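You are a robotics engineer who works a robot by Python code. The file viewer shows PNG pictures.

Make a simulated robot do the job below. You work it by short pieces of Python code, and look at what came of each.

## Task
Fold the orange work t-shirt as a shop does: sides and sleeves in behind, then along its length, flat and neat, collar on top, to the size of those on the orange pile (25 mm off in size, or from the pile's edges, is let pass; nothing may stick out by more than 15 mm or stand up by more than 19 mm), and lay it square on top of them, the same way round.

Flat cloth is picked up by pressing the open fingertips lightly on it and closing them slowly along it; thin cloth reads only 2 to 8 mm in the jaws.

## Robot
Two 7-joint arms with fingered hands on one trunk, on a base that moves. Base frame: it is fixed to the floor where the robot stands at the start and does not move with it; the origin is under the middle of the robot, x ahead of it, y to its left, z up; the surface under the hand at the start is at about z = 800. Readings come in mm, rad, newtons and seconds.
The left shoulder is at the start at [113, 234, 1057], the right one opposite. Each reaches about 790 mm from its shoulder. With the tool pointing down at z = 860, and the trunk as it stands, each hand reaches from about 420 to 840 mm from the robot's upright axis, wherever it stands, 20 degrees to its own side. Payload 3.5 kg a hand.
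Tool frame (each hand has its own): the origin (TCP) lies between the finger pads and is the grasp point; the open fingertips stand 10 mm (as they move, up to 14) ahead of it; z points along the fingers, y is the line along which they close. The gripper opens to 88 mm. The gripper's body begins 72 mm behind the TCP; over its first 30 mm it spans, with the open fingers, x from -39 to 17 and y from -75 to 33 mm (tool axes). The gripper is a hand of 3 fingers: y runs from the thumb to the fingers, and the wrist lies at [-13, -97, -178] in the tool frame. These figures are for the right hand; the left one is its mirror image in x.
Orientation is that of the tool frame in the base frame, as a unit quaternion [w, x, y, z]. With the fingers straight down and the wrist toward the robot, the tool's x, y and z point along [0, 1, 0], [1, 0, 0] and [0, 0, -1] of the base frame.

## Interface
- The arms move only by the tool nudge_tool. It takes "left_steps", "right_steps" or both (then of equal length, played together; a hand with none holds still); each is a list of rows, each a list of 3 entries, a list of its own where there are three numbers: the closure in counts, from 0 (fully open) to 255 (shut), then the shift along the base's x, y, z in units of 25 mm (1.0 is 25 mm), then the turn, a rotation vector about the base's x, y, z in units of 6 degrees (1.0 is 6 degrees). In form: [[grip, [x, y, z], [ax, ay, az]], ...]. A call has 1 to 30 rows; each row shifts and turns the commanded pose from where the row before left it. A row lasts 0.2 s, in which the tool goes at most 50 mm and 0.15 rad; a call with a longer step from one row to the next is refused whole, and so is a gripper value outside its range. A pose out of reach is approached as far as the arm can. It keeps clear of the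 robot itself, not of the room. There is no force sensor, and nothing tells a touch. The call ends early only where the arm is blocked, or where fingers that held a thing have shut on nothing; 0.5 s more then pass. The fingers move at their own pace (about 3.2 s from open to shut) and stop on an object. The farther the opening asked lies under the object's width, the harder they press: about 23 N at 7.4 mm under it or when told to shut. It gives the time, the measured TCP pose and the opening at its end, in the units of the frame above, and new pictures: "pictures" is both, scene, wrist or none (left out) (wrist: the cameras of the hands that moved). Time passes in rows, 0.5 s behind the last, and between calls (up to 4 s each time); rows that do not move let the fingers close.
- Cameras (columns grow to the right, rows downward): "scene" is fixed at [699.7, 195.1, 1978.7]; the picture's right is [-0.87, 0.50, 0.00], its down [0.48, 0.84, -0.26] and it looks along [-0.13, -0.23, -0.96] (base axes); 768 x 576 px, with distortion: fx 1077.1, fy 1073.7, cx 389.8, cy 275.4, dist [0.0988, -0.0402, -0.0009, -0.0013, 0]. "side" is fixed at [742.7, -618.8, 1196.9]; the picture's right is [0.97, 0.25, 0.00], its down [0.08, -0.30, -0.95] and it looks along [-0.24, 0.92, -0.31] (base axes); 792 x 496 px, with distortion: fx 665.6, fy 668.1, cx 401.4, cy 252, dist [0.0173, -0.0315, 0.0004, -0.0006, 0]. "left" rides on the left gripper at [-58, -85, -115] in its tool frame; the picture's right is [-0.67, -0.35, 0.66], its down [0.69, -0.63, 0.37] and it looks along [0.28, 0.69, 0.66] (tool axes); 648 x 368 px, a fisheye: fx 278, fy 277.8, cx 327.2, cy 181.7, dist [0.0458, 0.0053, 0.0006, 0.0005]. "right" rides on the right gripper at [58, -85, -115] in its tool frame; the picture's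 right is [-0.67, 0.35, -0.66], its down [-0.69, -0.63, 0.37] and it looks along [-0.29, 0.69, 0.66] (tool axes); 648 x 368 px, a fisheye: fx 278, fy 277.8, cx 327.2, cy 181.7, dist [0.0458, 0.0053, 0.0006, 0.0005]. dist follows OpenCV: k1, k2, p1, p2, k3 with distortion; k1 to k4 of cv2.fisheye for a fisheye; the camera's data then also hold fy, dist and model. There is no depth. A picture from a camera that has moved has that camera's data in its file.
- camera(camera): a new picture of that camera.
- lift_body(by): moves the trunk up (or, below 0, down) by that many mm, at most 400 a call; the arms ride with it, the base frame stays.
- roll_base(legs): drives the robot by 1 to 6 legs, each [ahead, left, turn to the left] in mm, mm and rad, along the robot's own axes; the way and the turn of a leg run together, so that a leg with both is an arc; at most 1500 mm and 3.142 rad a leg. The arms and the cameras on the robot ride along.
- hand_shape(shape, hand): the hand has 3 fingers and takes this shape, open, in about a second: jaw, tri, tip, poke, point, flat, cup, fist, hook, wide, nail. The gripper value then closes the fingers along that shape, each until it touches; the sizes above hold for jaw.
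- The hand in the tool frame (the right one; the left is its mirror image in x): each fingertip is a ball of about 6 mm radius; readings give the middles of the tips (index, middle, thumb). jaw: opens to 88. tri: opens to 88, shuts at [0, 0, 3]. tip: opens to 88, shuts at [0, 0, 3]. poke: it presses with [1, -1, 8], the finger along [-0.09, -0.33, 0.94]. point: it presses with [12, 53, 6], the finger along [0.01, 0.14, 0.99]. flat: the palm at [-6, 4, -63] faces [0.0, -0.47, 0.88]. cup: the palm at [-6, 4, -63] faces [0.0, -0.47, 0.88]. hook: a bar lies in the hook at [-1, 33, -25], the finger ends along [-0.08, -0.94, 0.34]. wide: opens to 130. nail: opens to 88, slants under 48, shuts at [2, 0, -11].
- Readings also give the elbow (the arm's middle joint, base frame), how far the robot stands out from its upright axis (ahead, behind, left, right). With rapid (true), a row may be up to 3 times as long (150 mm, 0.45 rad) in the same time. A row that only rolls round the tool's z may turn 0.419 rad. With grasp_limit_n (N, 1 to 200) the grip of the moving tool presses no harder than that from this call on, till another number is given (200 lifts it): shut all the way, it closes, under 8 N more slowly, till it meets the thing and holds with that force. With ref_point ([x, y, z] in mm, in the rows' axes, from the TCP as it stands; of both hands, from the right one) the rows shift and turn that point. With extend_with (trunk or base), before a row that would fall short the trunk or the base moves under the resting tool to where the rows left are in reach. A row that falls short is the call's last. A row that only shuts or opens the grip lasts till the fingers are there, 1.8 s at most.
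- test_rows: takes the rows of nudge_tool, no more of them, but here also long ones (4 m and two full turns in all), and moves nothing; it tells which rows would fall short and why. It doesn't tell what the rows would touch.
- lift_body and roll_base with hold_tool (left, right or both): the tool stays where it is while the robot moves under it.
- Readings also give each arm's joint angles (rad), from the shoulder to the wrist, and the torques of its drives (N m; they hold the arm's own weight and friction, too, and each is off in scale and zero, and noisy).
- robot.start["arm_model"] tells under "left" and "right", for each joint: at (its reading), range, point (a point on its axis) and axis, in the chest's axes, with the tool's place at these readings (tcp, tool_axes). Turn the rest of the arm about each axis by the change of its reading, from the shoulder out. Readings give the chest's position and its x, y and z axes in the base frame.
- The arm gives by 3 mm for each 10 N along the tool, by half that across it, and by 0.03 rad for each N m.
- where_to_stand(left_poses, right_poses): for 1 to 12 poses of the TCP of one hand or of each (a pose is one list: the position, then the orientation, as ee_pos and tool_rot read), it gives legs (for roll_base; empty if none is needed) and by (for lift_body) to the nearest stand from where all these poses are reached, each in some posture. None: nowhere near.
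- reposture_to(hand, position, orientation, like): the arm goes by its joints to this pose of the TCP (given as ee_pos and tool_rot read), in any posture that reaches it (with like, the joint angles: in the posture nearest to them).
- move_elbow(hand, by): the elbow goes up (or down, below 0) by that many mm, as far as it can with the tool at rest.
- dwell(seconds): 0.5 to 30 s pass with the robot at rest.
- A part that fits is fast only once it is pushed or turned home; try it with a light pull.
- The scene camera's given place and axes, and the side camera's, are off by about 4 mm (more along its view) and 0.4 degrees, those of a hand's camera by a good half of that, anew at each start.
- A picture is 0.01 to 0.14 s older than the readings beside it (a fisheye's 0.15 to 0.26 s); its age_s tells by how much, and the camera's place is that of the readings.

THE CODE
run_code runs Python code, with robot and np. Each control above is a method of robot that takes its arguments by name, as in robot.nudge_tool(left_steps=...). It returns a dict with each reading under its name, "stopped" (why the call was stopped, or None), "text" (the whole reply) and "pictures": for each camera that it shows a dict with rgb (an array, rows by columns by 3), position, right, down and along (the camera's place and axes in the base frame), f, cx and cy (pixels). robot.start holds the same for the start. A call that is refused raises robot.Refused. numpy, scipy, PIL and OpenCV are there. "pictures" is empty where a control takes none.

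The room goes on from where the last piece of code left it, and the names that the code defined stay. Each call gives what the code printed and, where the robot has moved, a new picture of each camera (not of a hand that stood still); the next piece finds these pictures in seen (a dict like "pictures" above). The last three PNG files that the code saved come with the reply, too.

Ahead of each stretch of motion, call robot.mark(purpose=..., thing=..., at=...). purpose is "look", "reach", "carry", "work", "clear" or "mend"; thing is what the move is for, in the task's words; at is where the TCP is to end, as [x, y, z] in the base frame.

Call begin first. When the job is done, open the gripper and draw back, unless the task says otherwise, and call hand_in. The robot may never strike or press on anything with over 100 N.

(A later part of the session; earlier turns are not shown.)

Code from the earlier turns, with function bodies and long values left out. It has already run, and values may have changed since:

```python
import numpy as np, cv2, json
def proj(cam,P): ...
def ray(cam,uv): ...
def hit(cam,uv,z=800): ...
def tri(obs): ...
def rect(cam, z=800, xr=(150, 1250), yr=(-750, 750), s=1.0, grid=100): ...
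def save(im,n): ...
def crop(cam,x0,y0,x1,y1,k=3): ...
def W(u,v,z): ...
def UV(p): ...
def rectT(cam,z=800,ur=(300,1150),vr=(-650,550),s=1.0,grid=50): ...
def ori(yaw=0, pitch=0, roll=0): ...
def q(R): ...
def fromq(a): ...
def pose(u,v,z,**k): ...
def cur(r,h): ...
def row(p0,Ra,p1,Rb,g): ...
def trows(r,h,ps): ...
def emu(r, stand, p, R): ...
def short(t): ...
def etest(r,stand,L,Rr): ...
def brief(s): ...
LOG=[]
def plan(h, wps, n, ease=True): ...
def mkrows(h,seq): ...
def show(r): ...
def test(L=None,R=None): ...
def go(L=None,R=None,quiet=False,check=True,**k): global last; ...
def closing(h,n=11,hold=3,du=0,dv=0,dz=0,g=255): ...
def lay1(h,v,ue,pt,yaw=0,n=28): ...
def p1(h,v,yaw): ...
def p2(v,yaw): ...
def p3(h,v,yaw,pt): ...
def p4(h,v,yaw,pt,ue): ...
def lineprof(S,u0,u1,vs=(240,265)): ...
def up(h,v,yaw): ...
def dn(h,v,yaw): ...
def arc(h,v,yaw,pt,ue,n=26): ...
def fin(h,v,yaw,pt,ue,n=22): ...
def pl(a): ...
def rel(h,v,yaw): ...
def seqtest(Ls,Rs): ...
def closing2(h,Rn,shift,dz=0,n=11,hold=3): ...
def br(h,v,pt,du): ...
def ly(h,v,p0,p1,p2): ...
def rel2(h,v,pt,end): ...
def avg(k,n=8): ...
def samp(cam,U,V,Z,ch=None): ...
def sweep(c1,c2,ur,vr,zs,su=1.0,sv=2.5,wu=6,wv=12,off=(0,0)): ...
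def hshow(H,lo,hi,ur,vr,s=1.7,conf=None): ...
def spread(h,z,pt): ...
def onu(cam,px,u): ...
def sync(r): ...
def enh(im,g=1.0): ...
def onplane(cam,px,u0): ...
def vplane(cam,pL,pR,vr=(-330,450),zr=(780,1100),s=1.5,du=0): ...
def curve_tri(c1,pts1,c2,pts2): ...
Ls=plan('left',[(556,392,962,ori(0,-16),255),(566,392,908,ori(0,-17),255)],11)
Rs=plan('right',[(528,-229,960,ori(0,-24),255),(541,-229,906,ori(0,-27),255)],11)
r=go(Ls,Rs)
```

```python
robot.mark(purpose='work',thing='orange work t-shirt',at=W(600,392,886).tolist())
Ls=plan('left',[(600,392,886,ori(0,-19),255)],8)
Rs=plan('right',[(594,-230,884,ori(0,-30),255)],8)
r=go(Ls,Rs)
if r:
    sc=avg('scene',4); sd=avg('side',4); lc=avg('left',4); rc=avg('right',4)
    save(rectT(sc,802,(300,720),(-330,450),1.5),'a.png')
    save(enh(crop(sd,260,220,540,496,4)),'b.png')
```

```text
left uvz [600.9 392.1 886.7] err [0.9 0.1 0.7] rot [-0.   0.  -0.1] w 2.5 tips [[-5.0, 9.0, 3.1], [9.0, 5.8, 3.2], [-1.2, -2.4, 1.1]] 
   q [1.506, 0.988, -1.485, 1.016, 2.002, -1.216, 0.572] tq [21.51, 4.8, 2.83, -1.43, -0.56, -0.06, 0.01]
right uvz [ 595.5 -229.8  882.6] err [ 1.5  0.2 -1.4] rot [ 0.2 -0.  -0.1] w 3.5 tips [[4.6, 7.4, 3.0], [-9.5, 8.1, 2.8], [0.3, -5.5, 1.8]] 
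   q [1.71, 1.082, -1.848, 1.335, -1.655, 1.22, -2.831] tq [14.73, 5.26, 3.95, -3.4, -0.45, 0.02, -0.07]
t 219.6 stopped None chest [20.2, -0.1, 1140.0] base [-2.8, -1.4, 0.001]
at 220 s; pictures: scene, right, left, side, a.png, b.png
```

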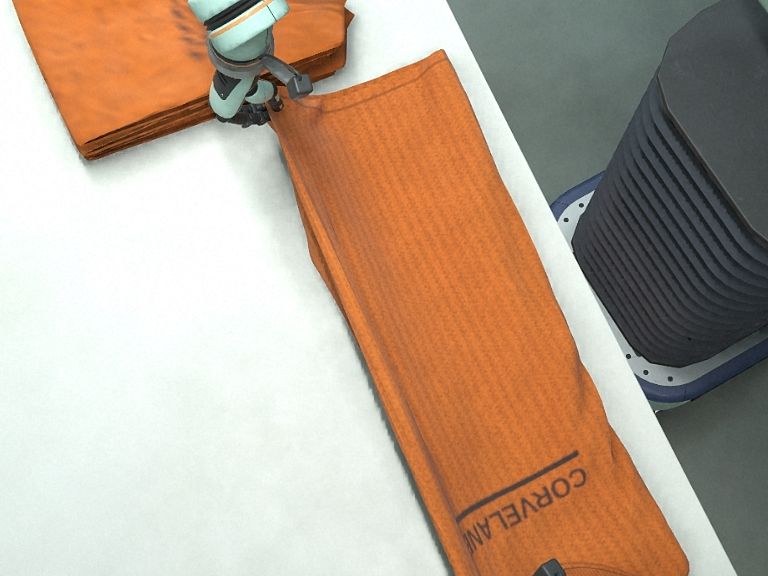

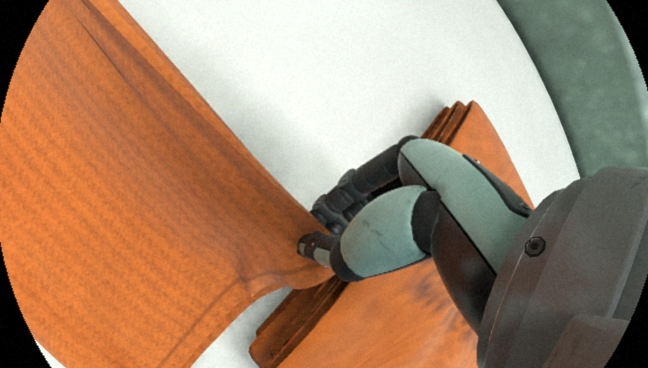

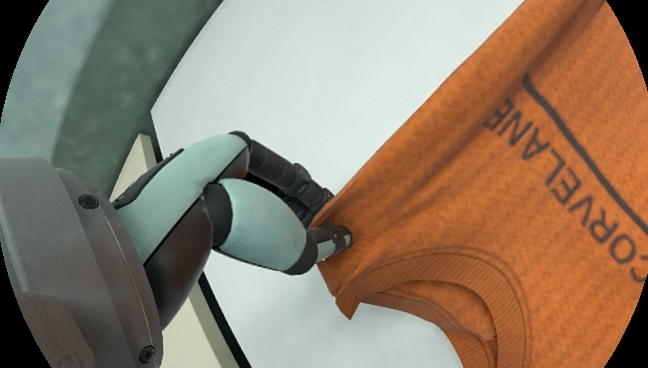

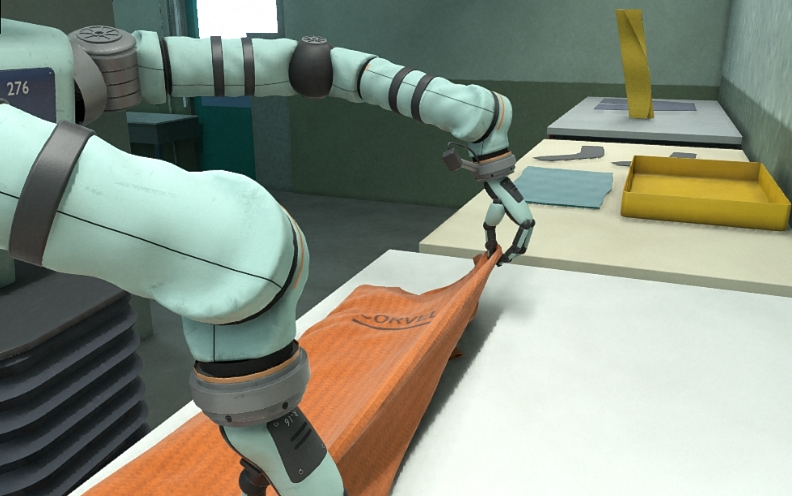

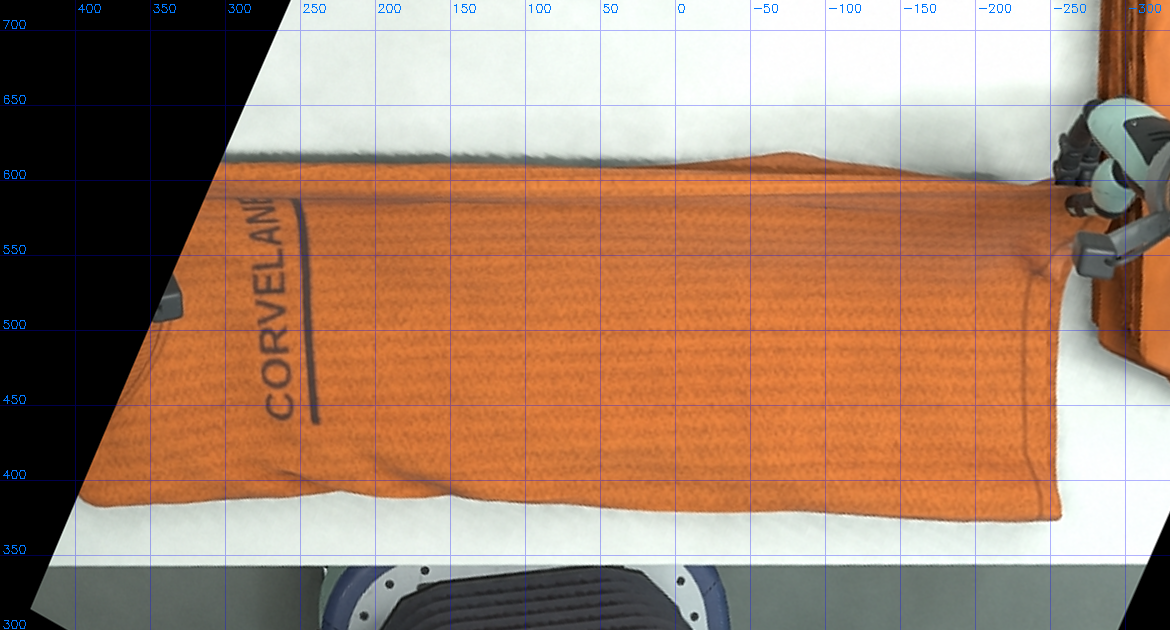

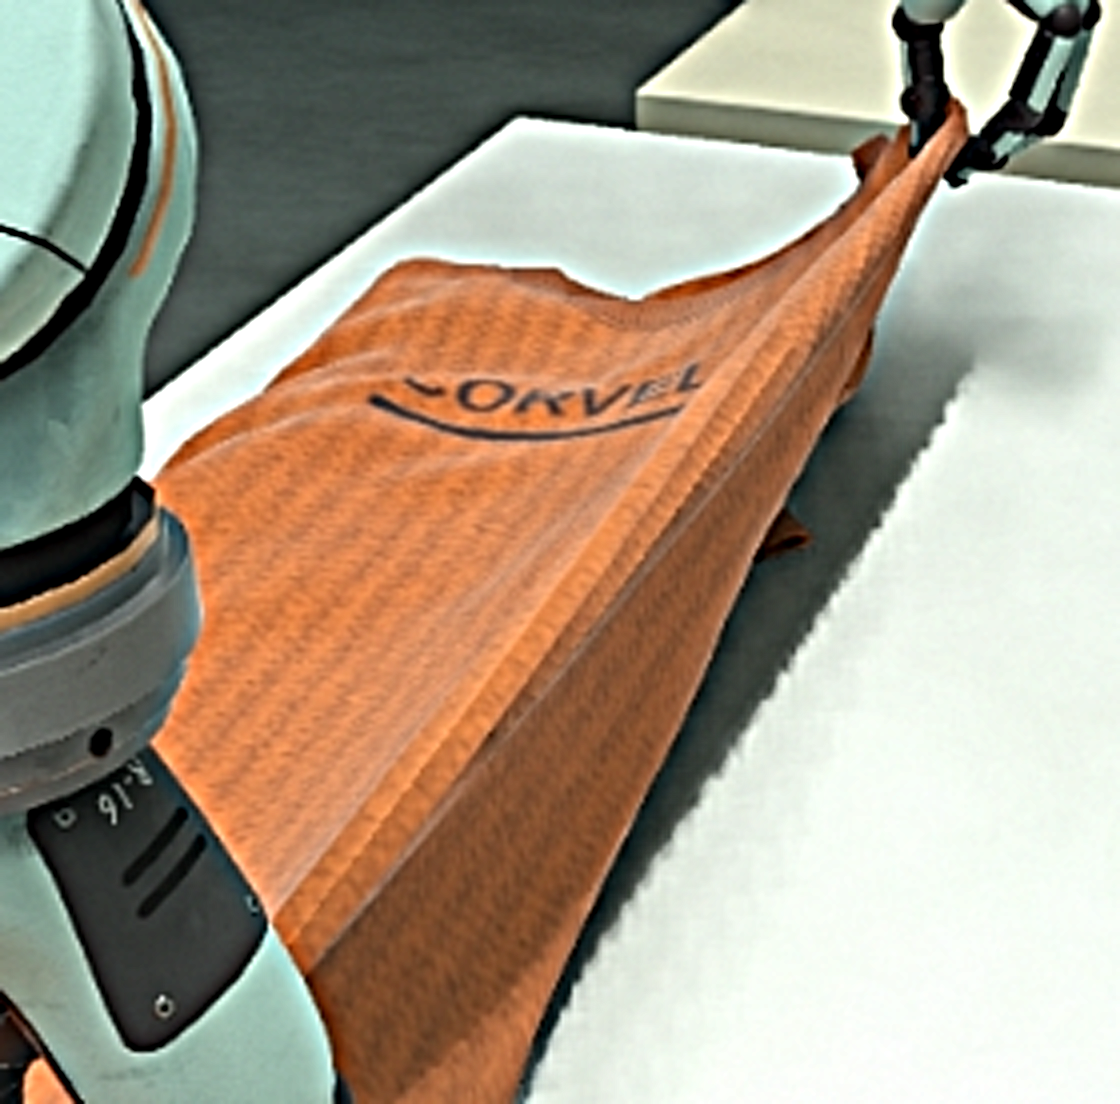

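```python
print(seqtest([(630,392,876,0,-17),(660,392,858,0,-12),(685,392,826,0,-8)],[(648,-230,874,0,-30),(680,-230,856,0,-30),(706,-230,824,0,-30)]))
robot.mark(purpose='work',thing='orange work t-shirt',at=W(630,392,876).tolist())
Ls=plan('left',[(630,392,876,ori(0,-17),255)],8)
Rs=plan('right',[(648,-230,874,ori(0,-30),255)],8)
r=go(Ls,Rs)
if r:
    sc=avg('scene',4); sd=avg('side',4); lc=avg('left',4); rc=avg('right',4)
    save(rectT(sc,802,(300,720),(-330,450),1.5),'a.png')
    save(enh(crop(sd,280,220,560,496,4)),'b.png')
```

```text
left hand would fall short: row 3 (row 3: the arm is stretched; short by 23.0 mm and 0.035 rad; the last pose is in reach with the trunk moved by -100.0 mm) | right hand would fall short: row 1, 2, 3 (row 1: joint 7 at its end (1 is at the shoulder); short by 16.0 mm and 0.0 rad; the last pose is in reach with the trunk moved by -150.0 mm) | 
NOT RUN: right hand would fall short: row 6, 7 (row 6: joint 7 at its end (1 is at the shoulder); short by 4.0 mm and 0.0 rad; another posture of the arm reaches the last pose) |
at 220 s; pictures: scene, side
```

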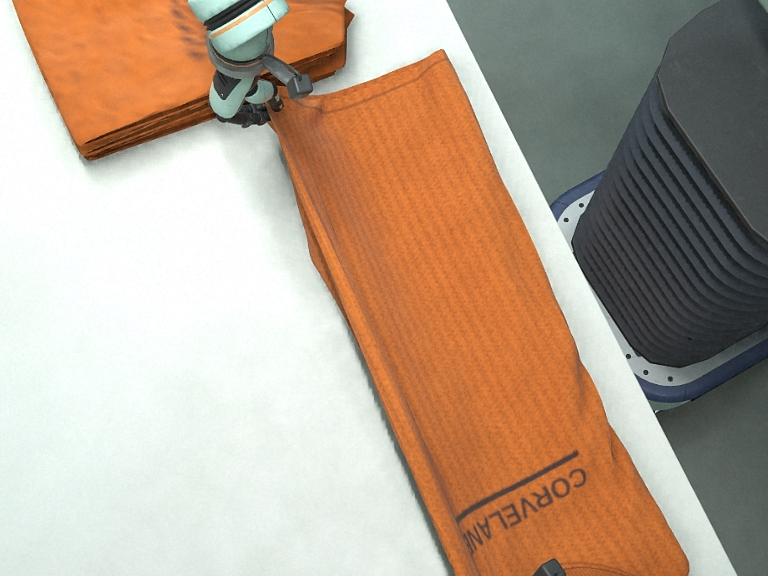

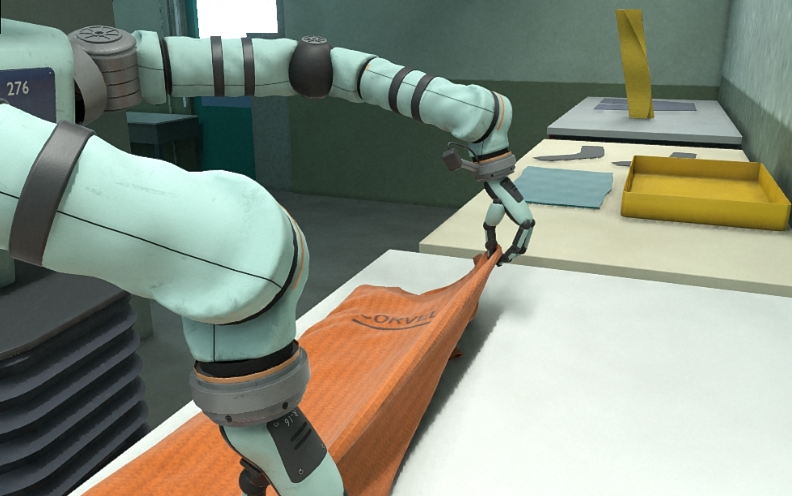

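```python
for pl_,pr_ in [(-3,-18),(0,-14),(2,-10)]:
    Ls=plan('left',[(630,392,876,ori(0,-12),255),(660,392,858,ori(0,(pl_-10)/2),255),(683,392,826,ori(0,pl_),255)],20)
    Rs=plan('right',[(648,-230,874,ori(0,-22),255),(680,-230,856,ori(0,(pr_-22)/2),255),(706,-230,824,ori(0,pr_),255)],20)
    print(pl_,pr_,test(Ls,Rs))
print(robot.start['arm_model']['right'])
```

```text
-3 -18 right hand would fall short: row 16, 17, 19 (row 16: joint 7 at its end (1 is at the shoulder); short by 6.0 mm and 0.0 rad; another posture of the arm reaches the last pose) | 
0 -14 every row is in reach | 
2 -10 every row is in reach | 
{'at': [2.01882, 1.36328, -1.21248, 2.16368, -2.27015, 1.7839, -2.40629], 'range': [[-1.15192, 2.96706], [-0.40143, 2.56563], [-2.56563, 2.56563], [0.03491, 2.51327], [-2.86234, 2.86234], [-2.86234, 2.86234], [-3.00197, 3.00197]], 'point': [[35.6, -173.1, 0.4], [53.5, -232.1, 27.7], [92.9, -301.9, 69.4], [201.7, -446.5, 181.2], [243.6, -367.2, 215.5], [290.3, -181.3, 247.4], [334.0, -181.3, 214.1]], 'axis': [[-0.0011, -0.9554, 0.2954], [0.4367, -0.2662, -0.8593], [0.4363, -0.7727, 0.4611], [-0.6849, 0.0472, 0.7271], [0.2402, 0.9568, 0.1641], [0.0461, 0.6424, -0.765], [0.7955, 0.0, -0.6059]], 'slides': [False, False, False, False, False, False, False], 'tcp': [431.7, -168.6, 102.4], 'tool_axes': [[0.0003, 1.0, 0.0003], [0.9627, -0.0003, 0.2707], [0.2707, 0.0003, -0.9627]]}
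at 220 s; pictures: scene, side
```

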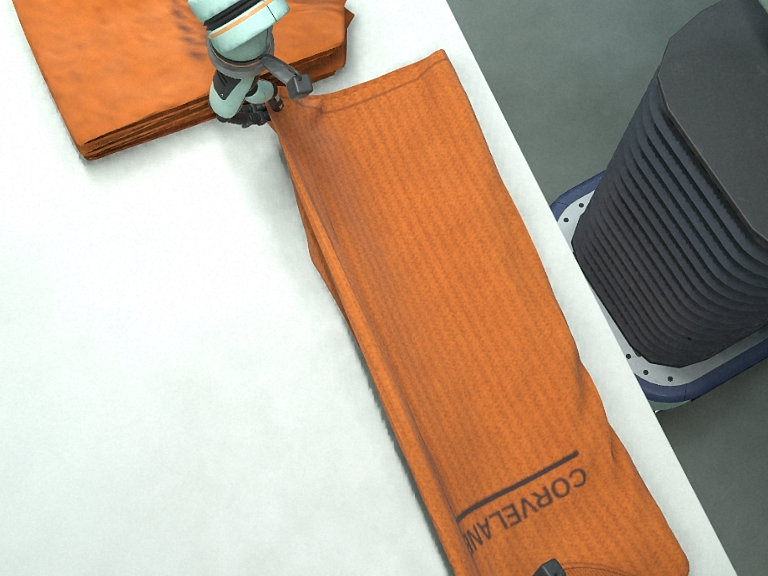

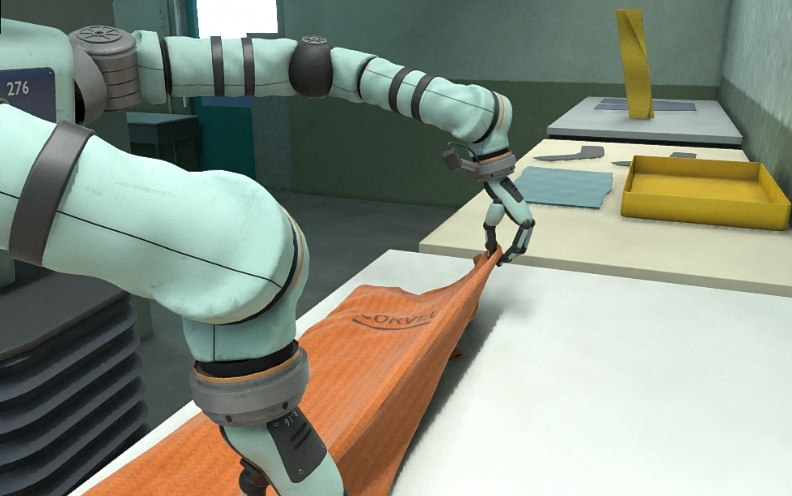

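```python
robot.mark(purpose='work',thing='orange work t-shirt',at=W(645,392,886).tolist())
Ls=plan('left',[(585,392,880,ori(0,-21),255)],4)
Rs=plan('right',[(603,-230,877,ori(0,-30),255)],4)
print(test(Ls,Rs))
d=W(45,0,0); print(d)
r=robot.roll_base(legs=[[float(d[0]),float(d[1]),0.0]])
last=r; LOG.append(r); print(r['text'][:300]); 
sync(r); show(r)
sc=avg('scene',4); sd=avg('side',4)
save(rectT(sc,802,(300,720),(-330,450),1.5),'a.png')
save(enh(crop(sd,280,220,560,496,4)),'b.png')
```

```text
every row is in reach | 
[44.71073351 -5.09414462  0.        ]
clock: 221.6
left_ee_pos: [688.2, 316.2, 885.8]
left_tool_rot: [-0.124, 0.736, 0.657, -0.111]
left_width: 2.5
left_shape: jaw
left_fingertips: [[-5.0, 9.0, 3.1], [9.0, 5.8, 3.2], [-1.2, -2.4, 1.1]]
left_joint angles: [1.508, 0.988, -1.485, 1.019, 2.0, -1.215, 0.576]
left_joint torques: [21.64, 4.54,
left uvz [648.  392.1 885.8] err [0. 0. 0.] rot [0. 0. 0.] w 2.5 tips [[-5.0, 9.0, 3.1], [9.0, 5.8, 3.2], [-1.2, -2.4, 1.1]] 
   q [1.508, 0.988, -1.485, 1.019, 2.0, -1.215, 0.576] tq [21.64, 4.54, 2.67, -1.65, -0.54, -0.07, -0.03]
right uvz [ 642.1 -229.8  881.9] err [0. 0. 0.] rot [0. 0. 0.] w 3.2 tips [[3.5, 6.4, 3.5], [-9.5, 8.1, 2.8], [0.3, -5.5, 1.8]] 
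   q [1.71, 1.086, -1.848, 1.34, -1.656, 1.218, -2.826] tq [15.08, 5.19, 3.9, -3.23, -0.55, -0.12, -0.1]
t 221.6 stopped None chest [67.4, -5.2, 1139.9] base [48.6, -0.8, -0.006]
at 223 s; pictures: scene, right, left, side, a.png, b.png
```

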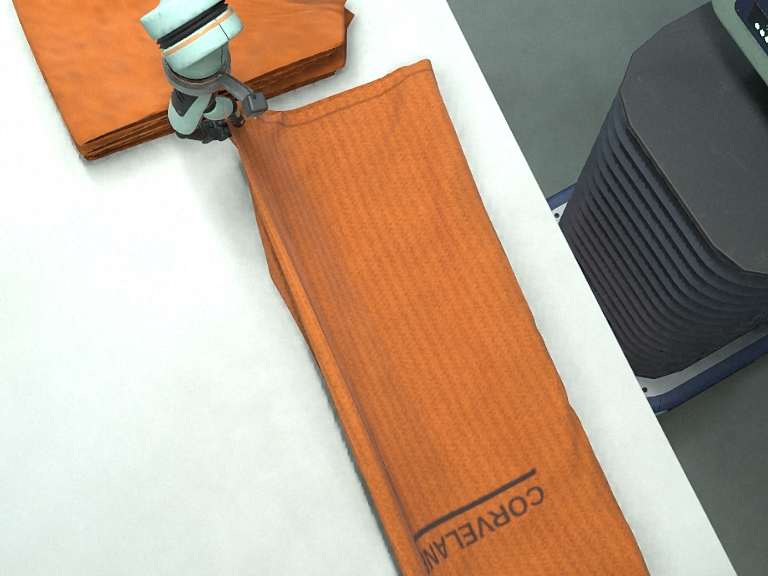

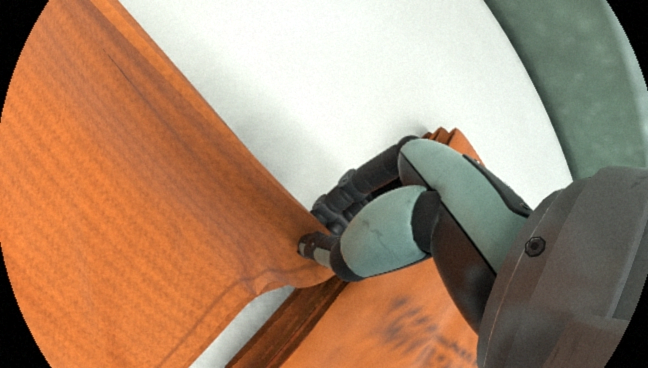

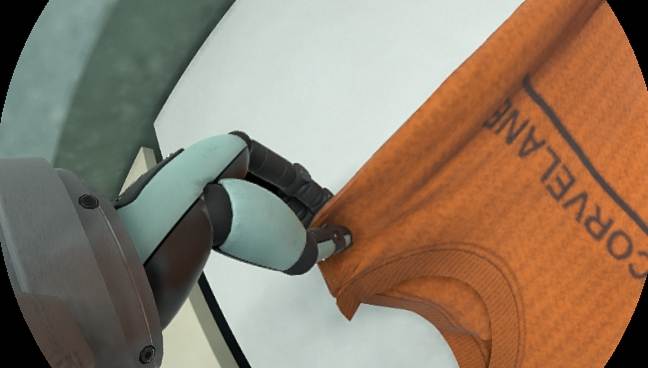

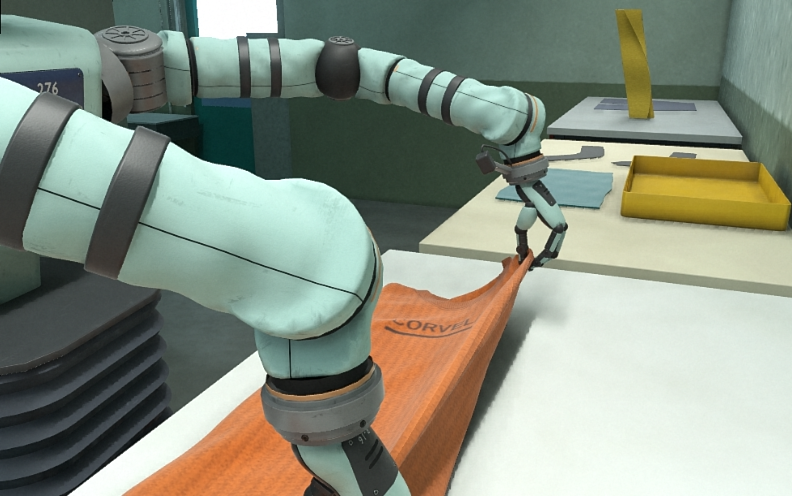

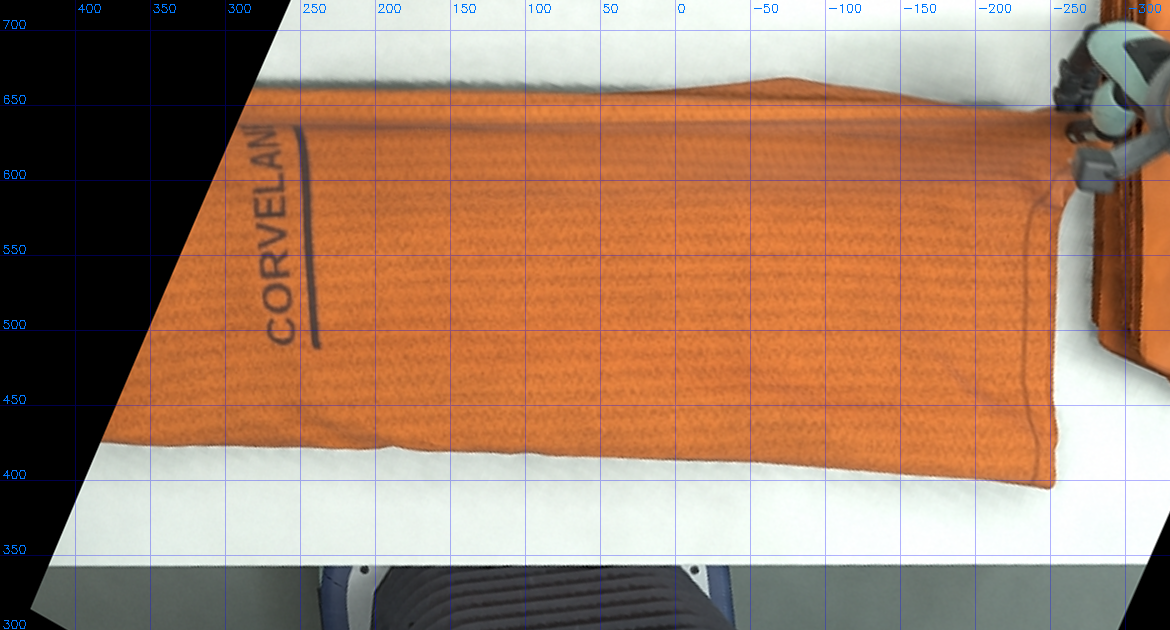

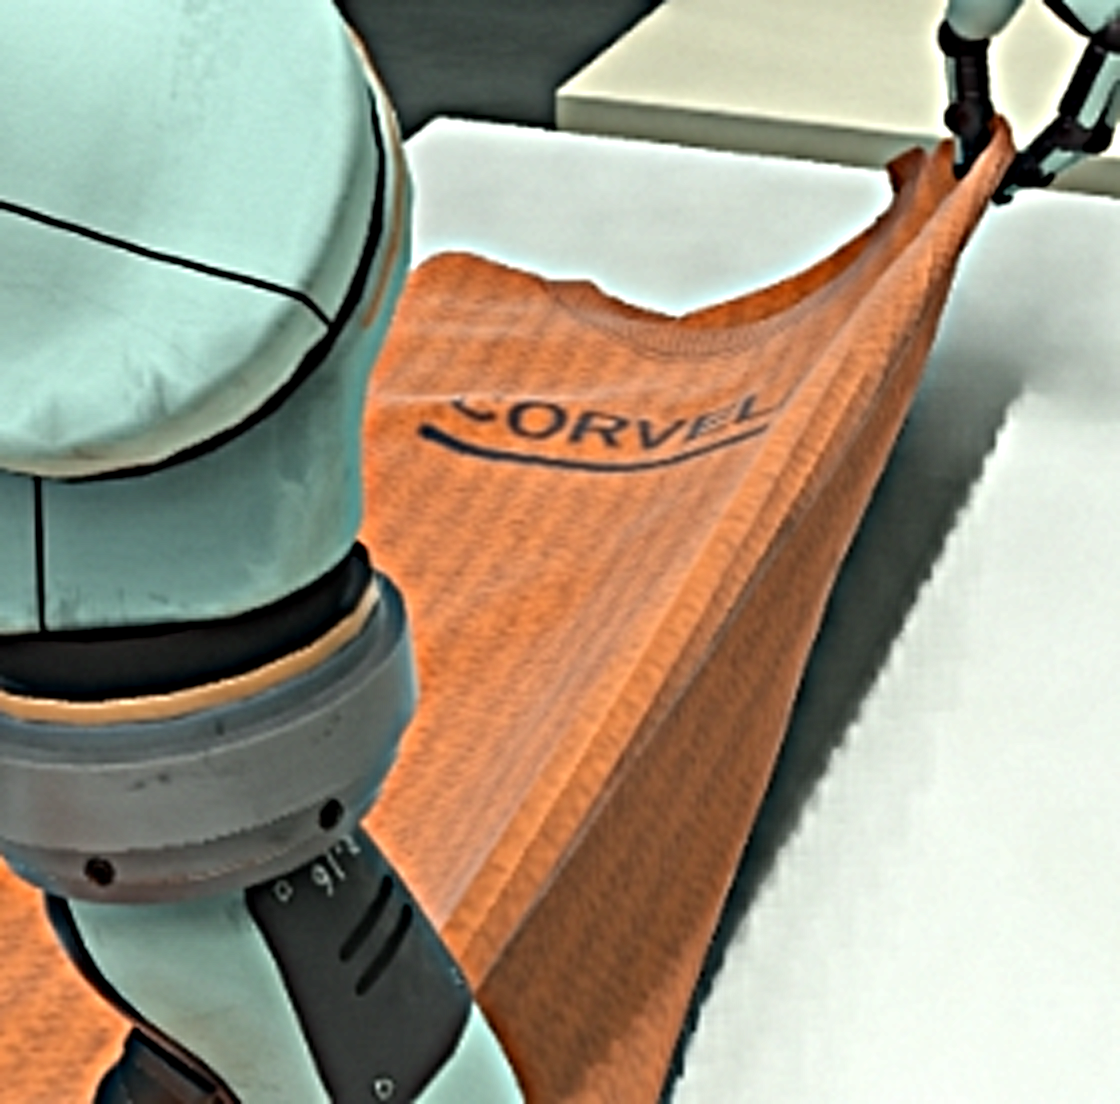

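```python
robot.mark(purpose='mend',thing='orange work t-shirt',at=W(390,384,1058).tolist())
d=W(-47,0,0)
r=robot.roll_base(legs=[[float(d[0]),float(d[1]),0.0]]); last=r; LOG.append(r); sync(r); show(r)
Ls=plan('left',[(505,390,990,ori(0,-13),255),(392,384,1058,ori(0,-8),255)],18)
Rs=plan('right',[(490,-228,1020,ori(0,-22),255),(378,-223,1094,ori(0,-18),255)],18)
r=go(Ls,Rs)
if r:
    sc=avg('scene',4); sd=avg('side',4); lc=avg('left',4); rc=avg('right',4)
    save(rectT(sc,802,(300,720),(-330,450),1.5),'a.png')
    save(enh(crop(sd,0,100,420,496,2.7)),'b.png')
```

```text
left uvz [599.  392.2 887. ] err [0. 0. 0.] rot [0. 0. 0.] w 2.5 tips [[-5.0, 9.0, 3.1], [9.0, 5.8, 3.2], [-1.2, -2.4, 1.1]] 
   q [1.504, 0.983, -1.484, 1.007, 2.002, -1.215, 0.569] tq [20.84, 4.09, 3.02, -1.05, -0.39, -0.2, -0.01]
right uvz [ 593.2 -229.4  883. ] err [0. 0. 0.] rot [0. 0. 0.] w 3.2 tips [[3.5, 6.4, 3.5], [-9.5, 8.1, 2.8], [0.3, -5.5, 1.8]] 
   q [1.707, 1.08, -1.848, 1.332, -1.655, 1.218, -2.829] tq [14.38, 4.79, 3.96, -3.37, -0.44, 0.04, -0.07]
t 224.2 stopped None chest [16.8, 0.4, 1140.1] base [-4.0, -1.2, 0.001]
left uvz [ 392.9  383.4 1057.6] err [ 0.9 -0.6 -0.4] rot [ 0.   0.3 -0. ] w 2.5 tips [[-5.0, 9.0, 3.1], [9.0, 5.8, 3.2], [-1.2, -2.4, 1.1]] 
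   q [1.709, 1.85, -1.365, 2.169, 1.995, -1.337, 1.023] tq [9.32, 1.24, 3.58, -1.76, -0.3, -0.04, 0.0]
right uvz [ 379.4 -222.7 1093.5] err [ 1.4  0.3 -0.5] rot [ 0.2  0.2 -0.1] w 3.2 tips [[3.5, 6.4, 3.5], [-9.5, 8.1, 2.8], [0.3, -5.5, 1.8]] 
   q [2.281, 1.768, -1.696, 2.372, -1.874, 1.724, -2.52] tq [6.37, -2.76, 3.91, -4.26, -0.33, -0.04, -0.06]
t 228.4 stopped None chest [17.1, 0.5, 1140.0] base [-3.6, -1.2, 0.001]
at 229 s; pictures: scene, right, left, side, a.png, b.png
```

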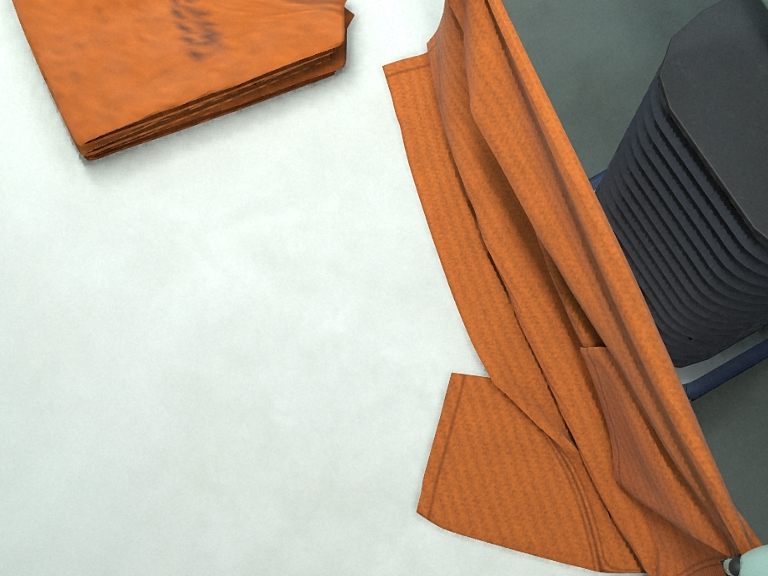

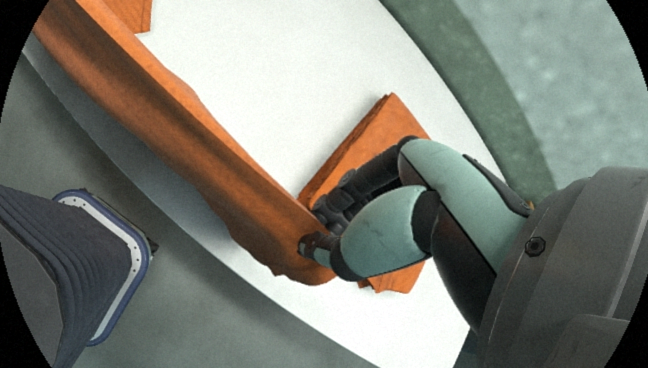

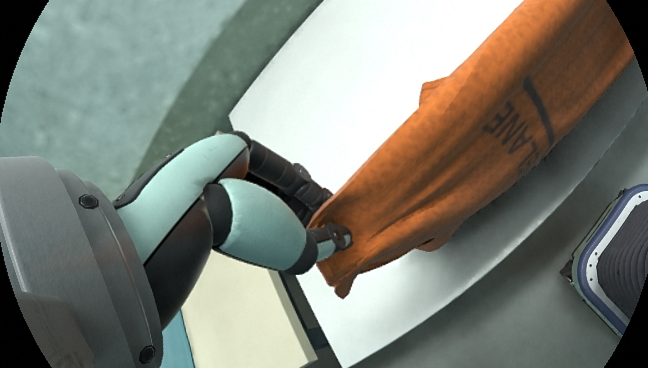

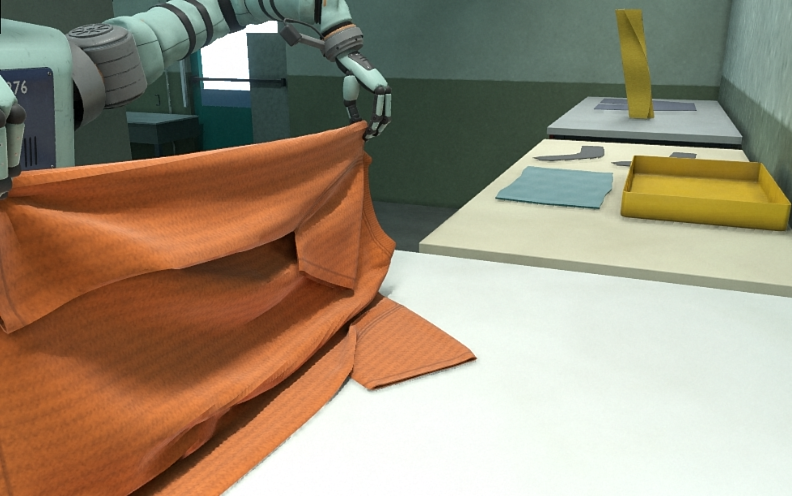

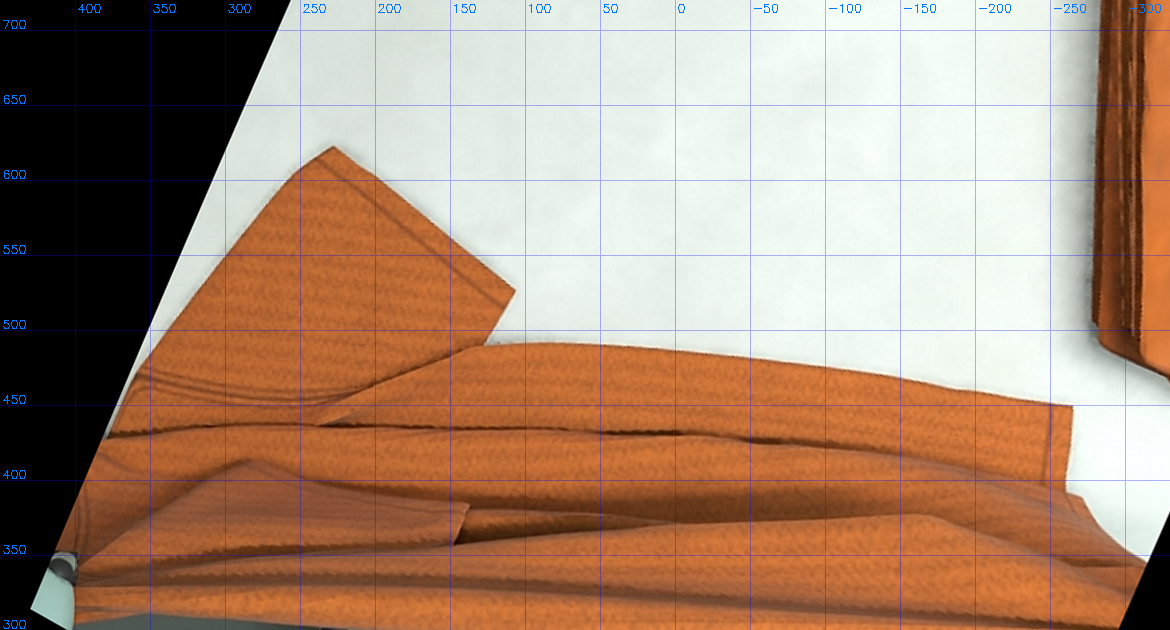

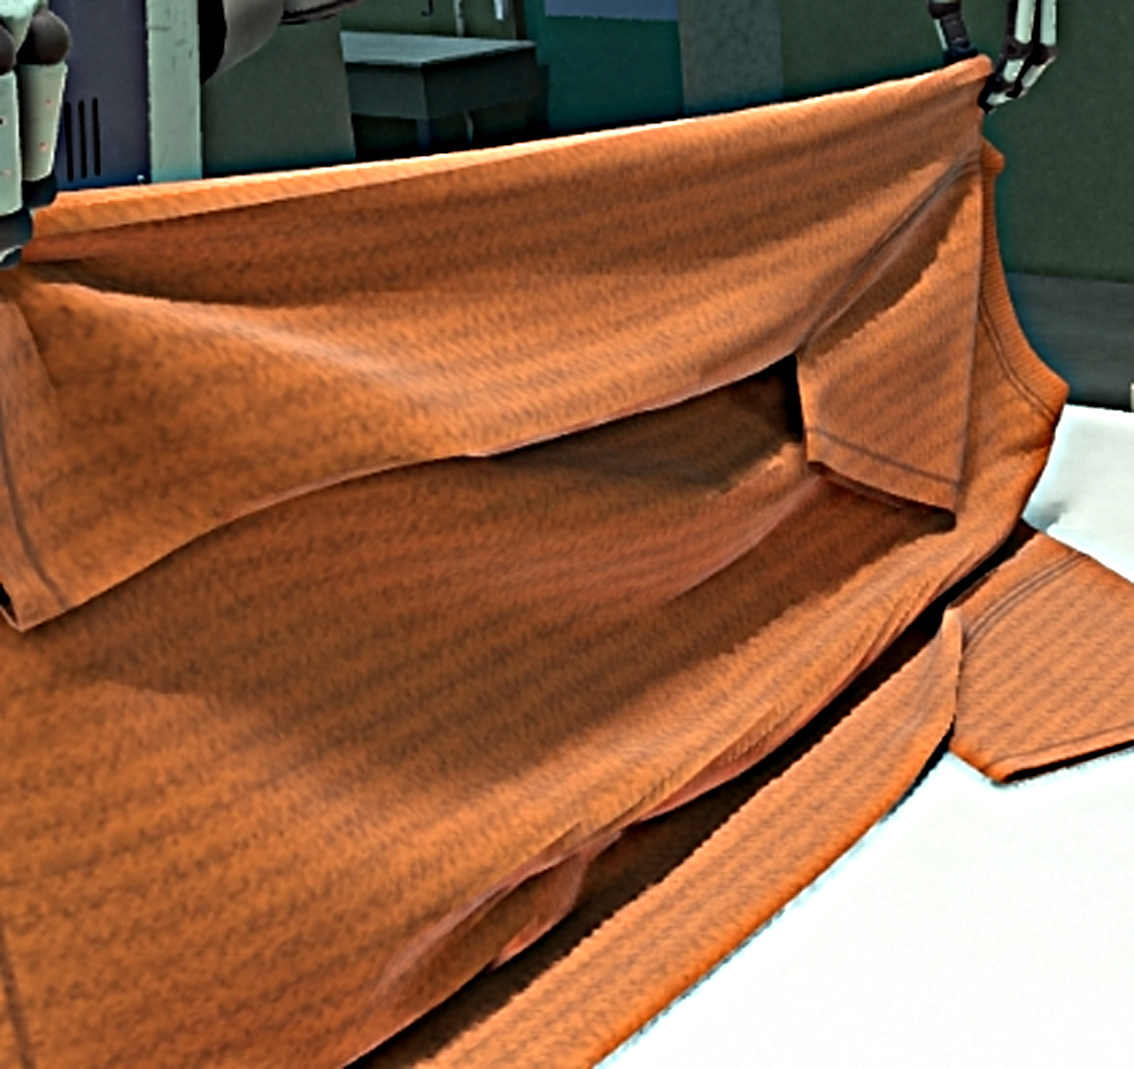

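```python
robot.mark(purpose='mend',thing='orange work t-shirt',at=W(334,-217,1058).tolist())
Ls=plan('left',[(386,378,1042,ori(0,-8),255)],9)
Rs=plan('right',[(347,-220,1080,ori(0,-21),255),(334,-217,1058,ori(0,-25),255)],9)
r=go(Ls,Rs)
if r:
    sc=avg('scene',4); sd=avg('side',4); lc=avg('left',4); rc=avg('right',4)
    save(rectT(sc,802,(300,720),(-330,450),1.5),'a.png')
    save(enh(crop(sd,0,100,420,496,2.7)),'b.png')
```

```text
left uvz [ 386.4  377.7 1041.5] err [ 0.4 -0.3 -0.5] rot [ 0.1  0.4 -0. ] w 2.5 tips [[-5.0, 9.0, 3.1], [9.0, 5.8, 3.2], [-1.2, -2.4, 1.1]] 
   q [1.676, 1.859, -1.377, 2.22, 1.936, -1.292, 1.051] tq [9.55, 0.71, 3.67, -1.86, -0.22, 0.02, 0.03]
right uvz [ 335.6 -216.8 1057.6] err [ 1.6  0.2 -0.4] rot [-0.1 -0.2 -0.2] w 3.2 tips [[3.5, 6.4, 3.5], [-9.5, 8.1, 2.8], [0.3, -5.5, 1.8]] 
   q [2.217, 1.787, -1.703, 2.499, -1.831, 1.702, -2.428] tq [6.08, -1.79, 3.88, -3.29, -0.32, -0.21, 0.01]
t 231.5 stopped None chest [17.1, 0.4, 1140.1] base [-3.6, -1.2, 0.001]
at 232 s; pictures: scene, right, left, side, a.png, b.png
```

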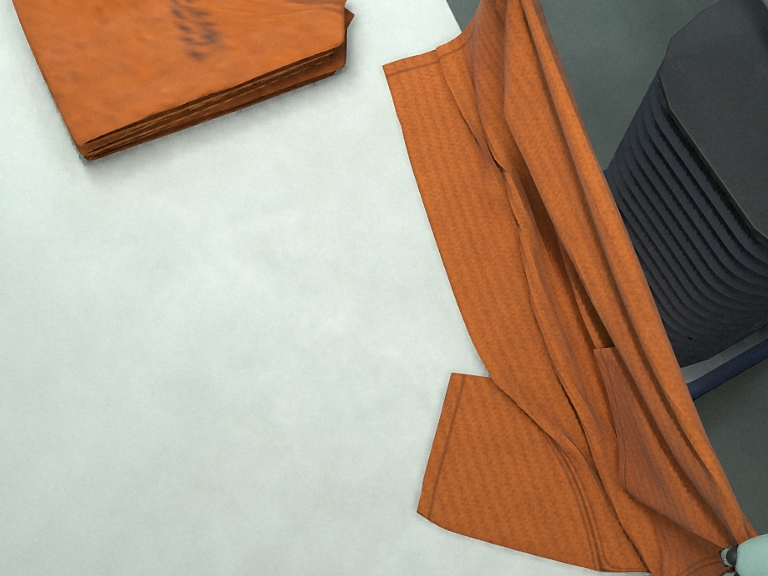

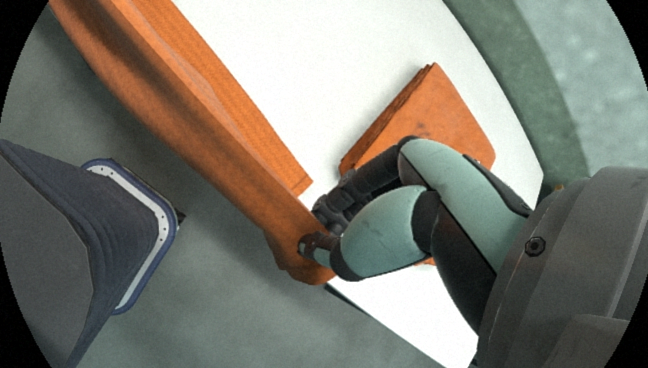

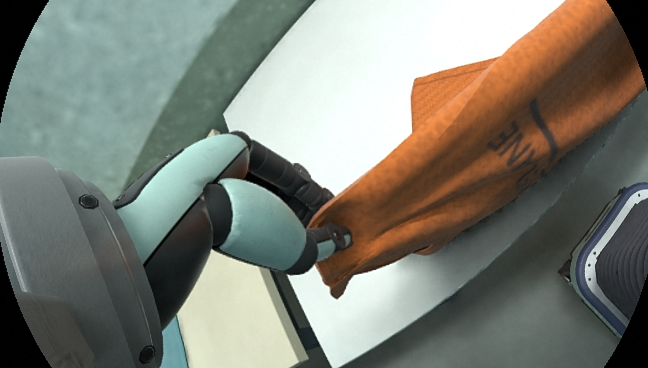

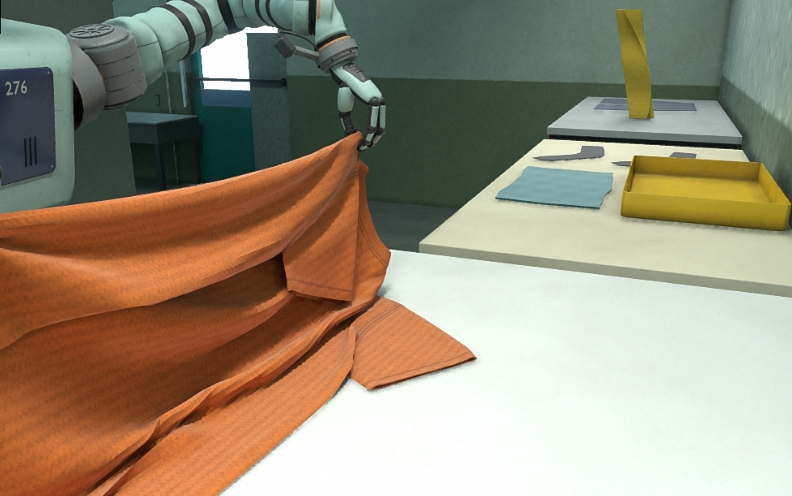

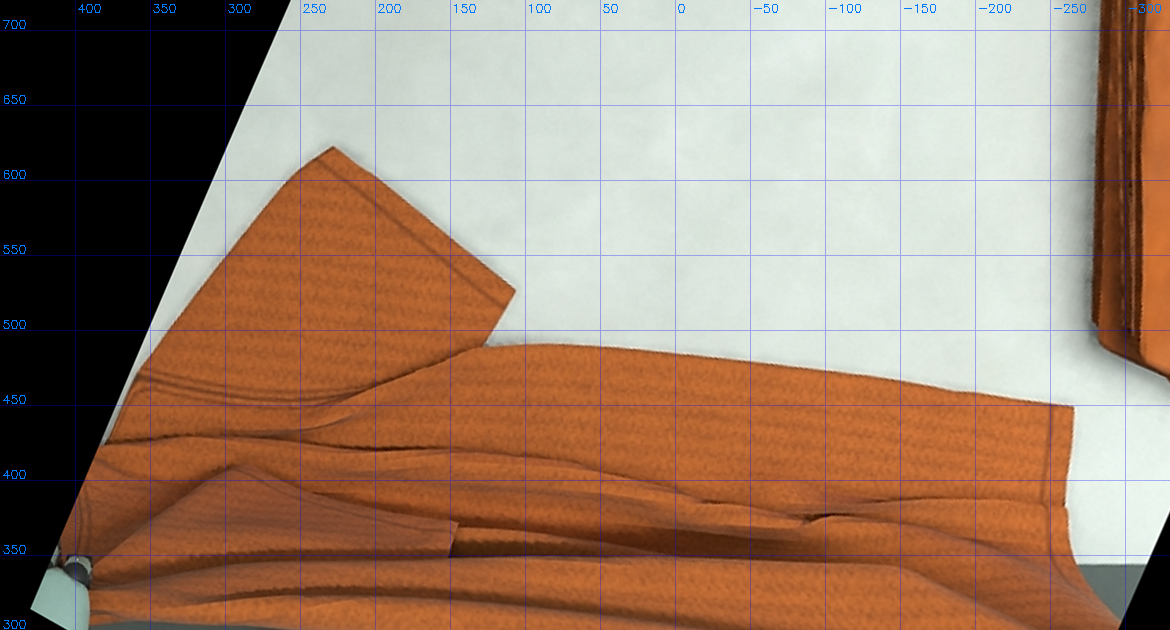

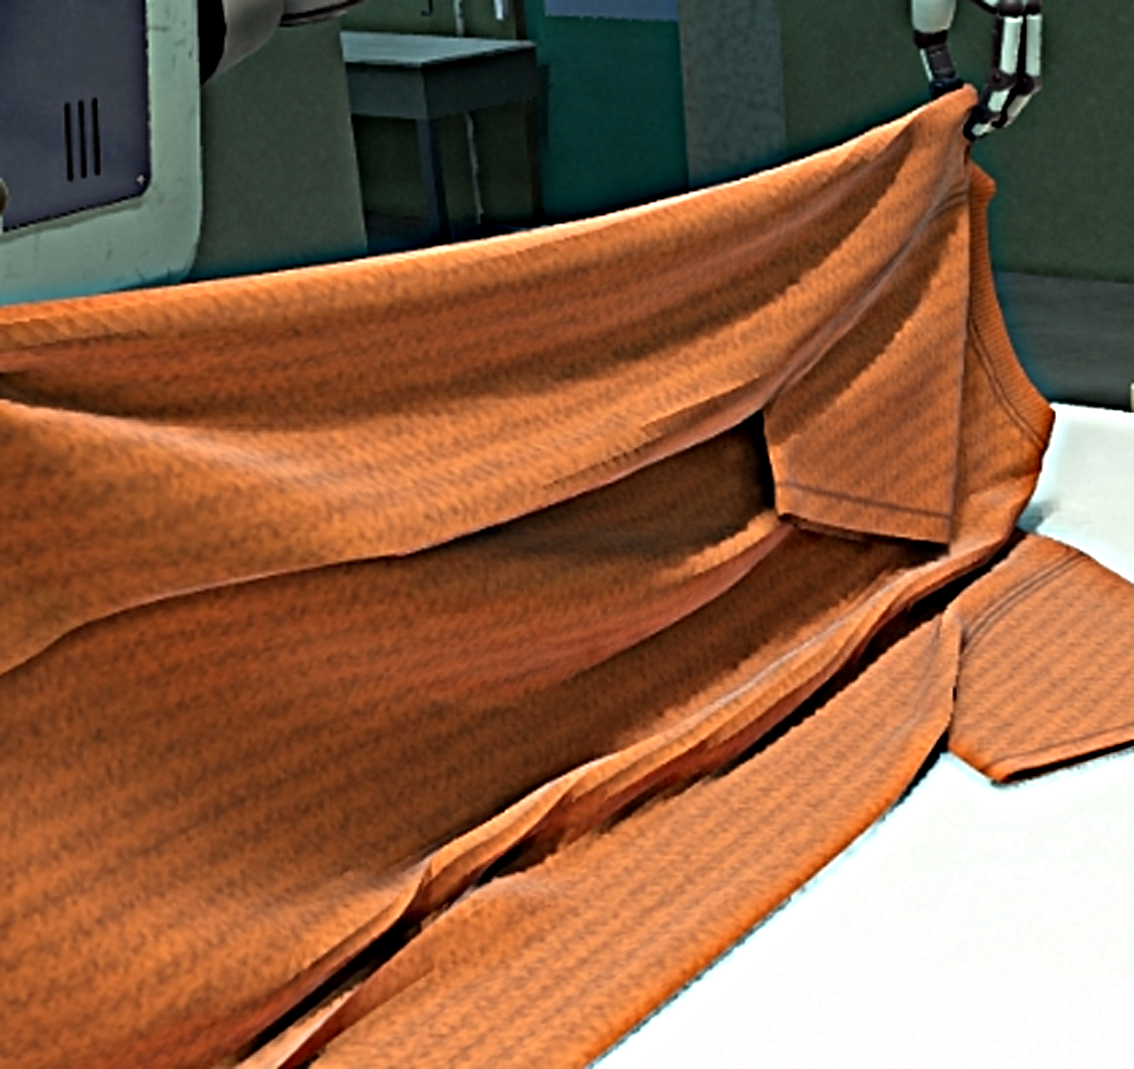

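```python
robot.mark(purpose='mend',thing='orange work t-shirt',at=W(384,390,1062).tolist())
Ls=plan('left',[(384,390,1062,ori(0,-8),255)],8)
Rs=plan('right',[(333,-229,1066,ori(0,-25),255)],8)
r=go(Ls,Rs)
if r:
    sc=avg('scene',4); sd=avg('side',4); lc=avg('left',4); rc=avg('right',4)
    save(rectT(sc,802,(300,720),(-330,450),1.5),'a.png')
    save(enh(crop(sd,0,100,420,496,2.7)),'b.png')
```

```text
left uvz [ 384.6  389.6 1061.1] err [ 0.6 -0.4 -0.9] rot [ 0.   0.3 -0. ] w 2.5 tips [[-5.0, 9.0, 3.1], [9.0, 5.8, 3.2], [-1.2, -2.4, 1.1]] 
   q [1.7, 1.887, -1.351, 2.18, 2.019, -1.34, 0.995] tq [9.61, 1.25, 3.67, -2.14, -0.57, -0.21, -0.02]
right uvz [ 335.2 -228.  1065.9] err [ 2.2  1.  -0.1] rot [ 0.1 -0.2 -0.2] w 3.2 tips [[3.5, 6.4, 3.5], [-9.5, 8.1, 2.8], [0.3, -5.5, 1.8]] 
   q [2.229, 1.833, -1.691, 2.485, -1.827, 1.745, -2.501] tq [5.48, -1.67, 3.95, -3.63, -0.42, 0.08, -0.13]
t 233.6 stopped None chest [17.0, 0.5, 1140.0] base [-3.6, -1.2, 0.001]
at 234 s; pictures: scene, right, left, side, a.png, b.png
```

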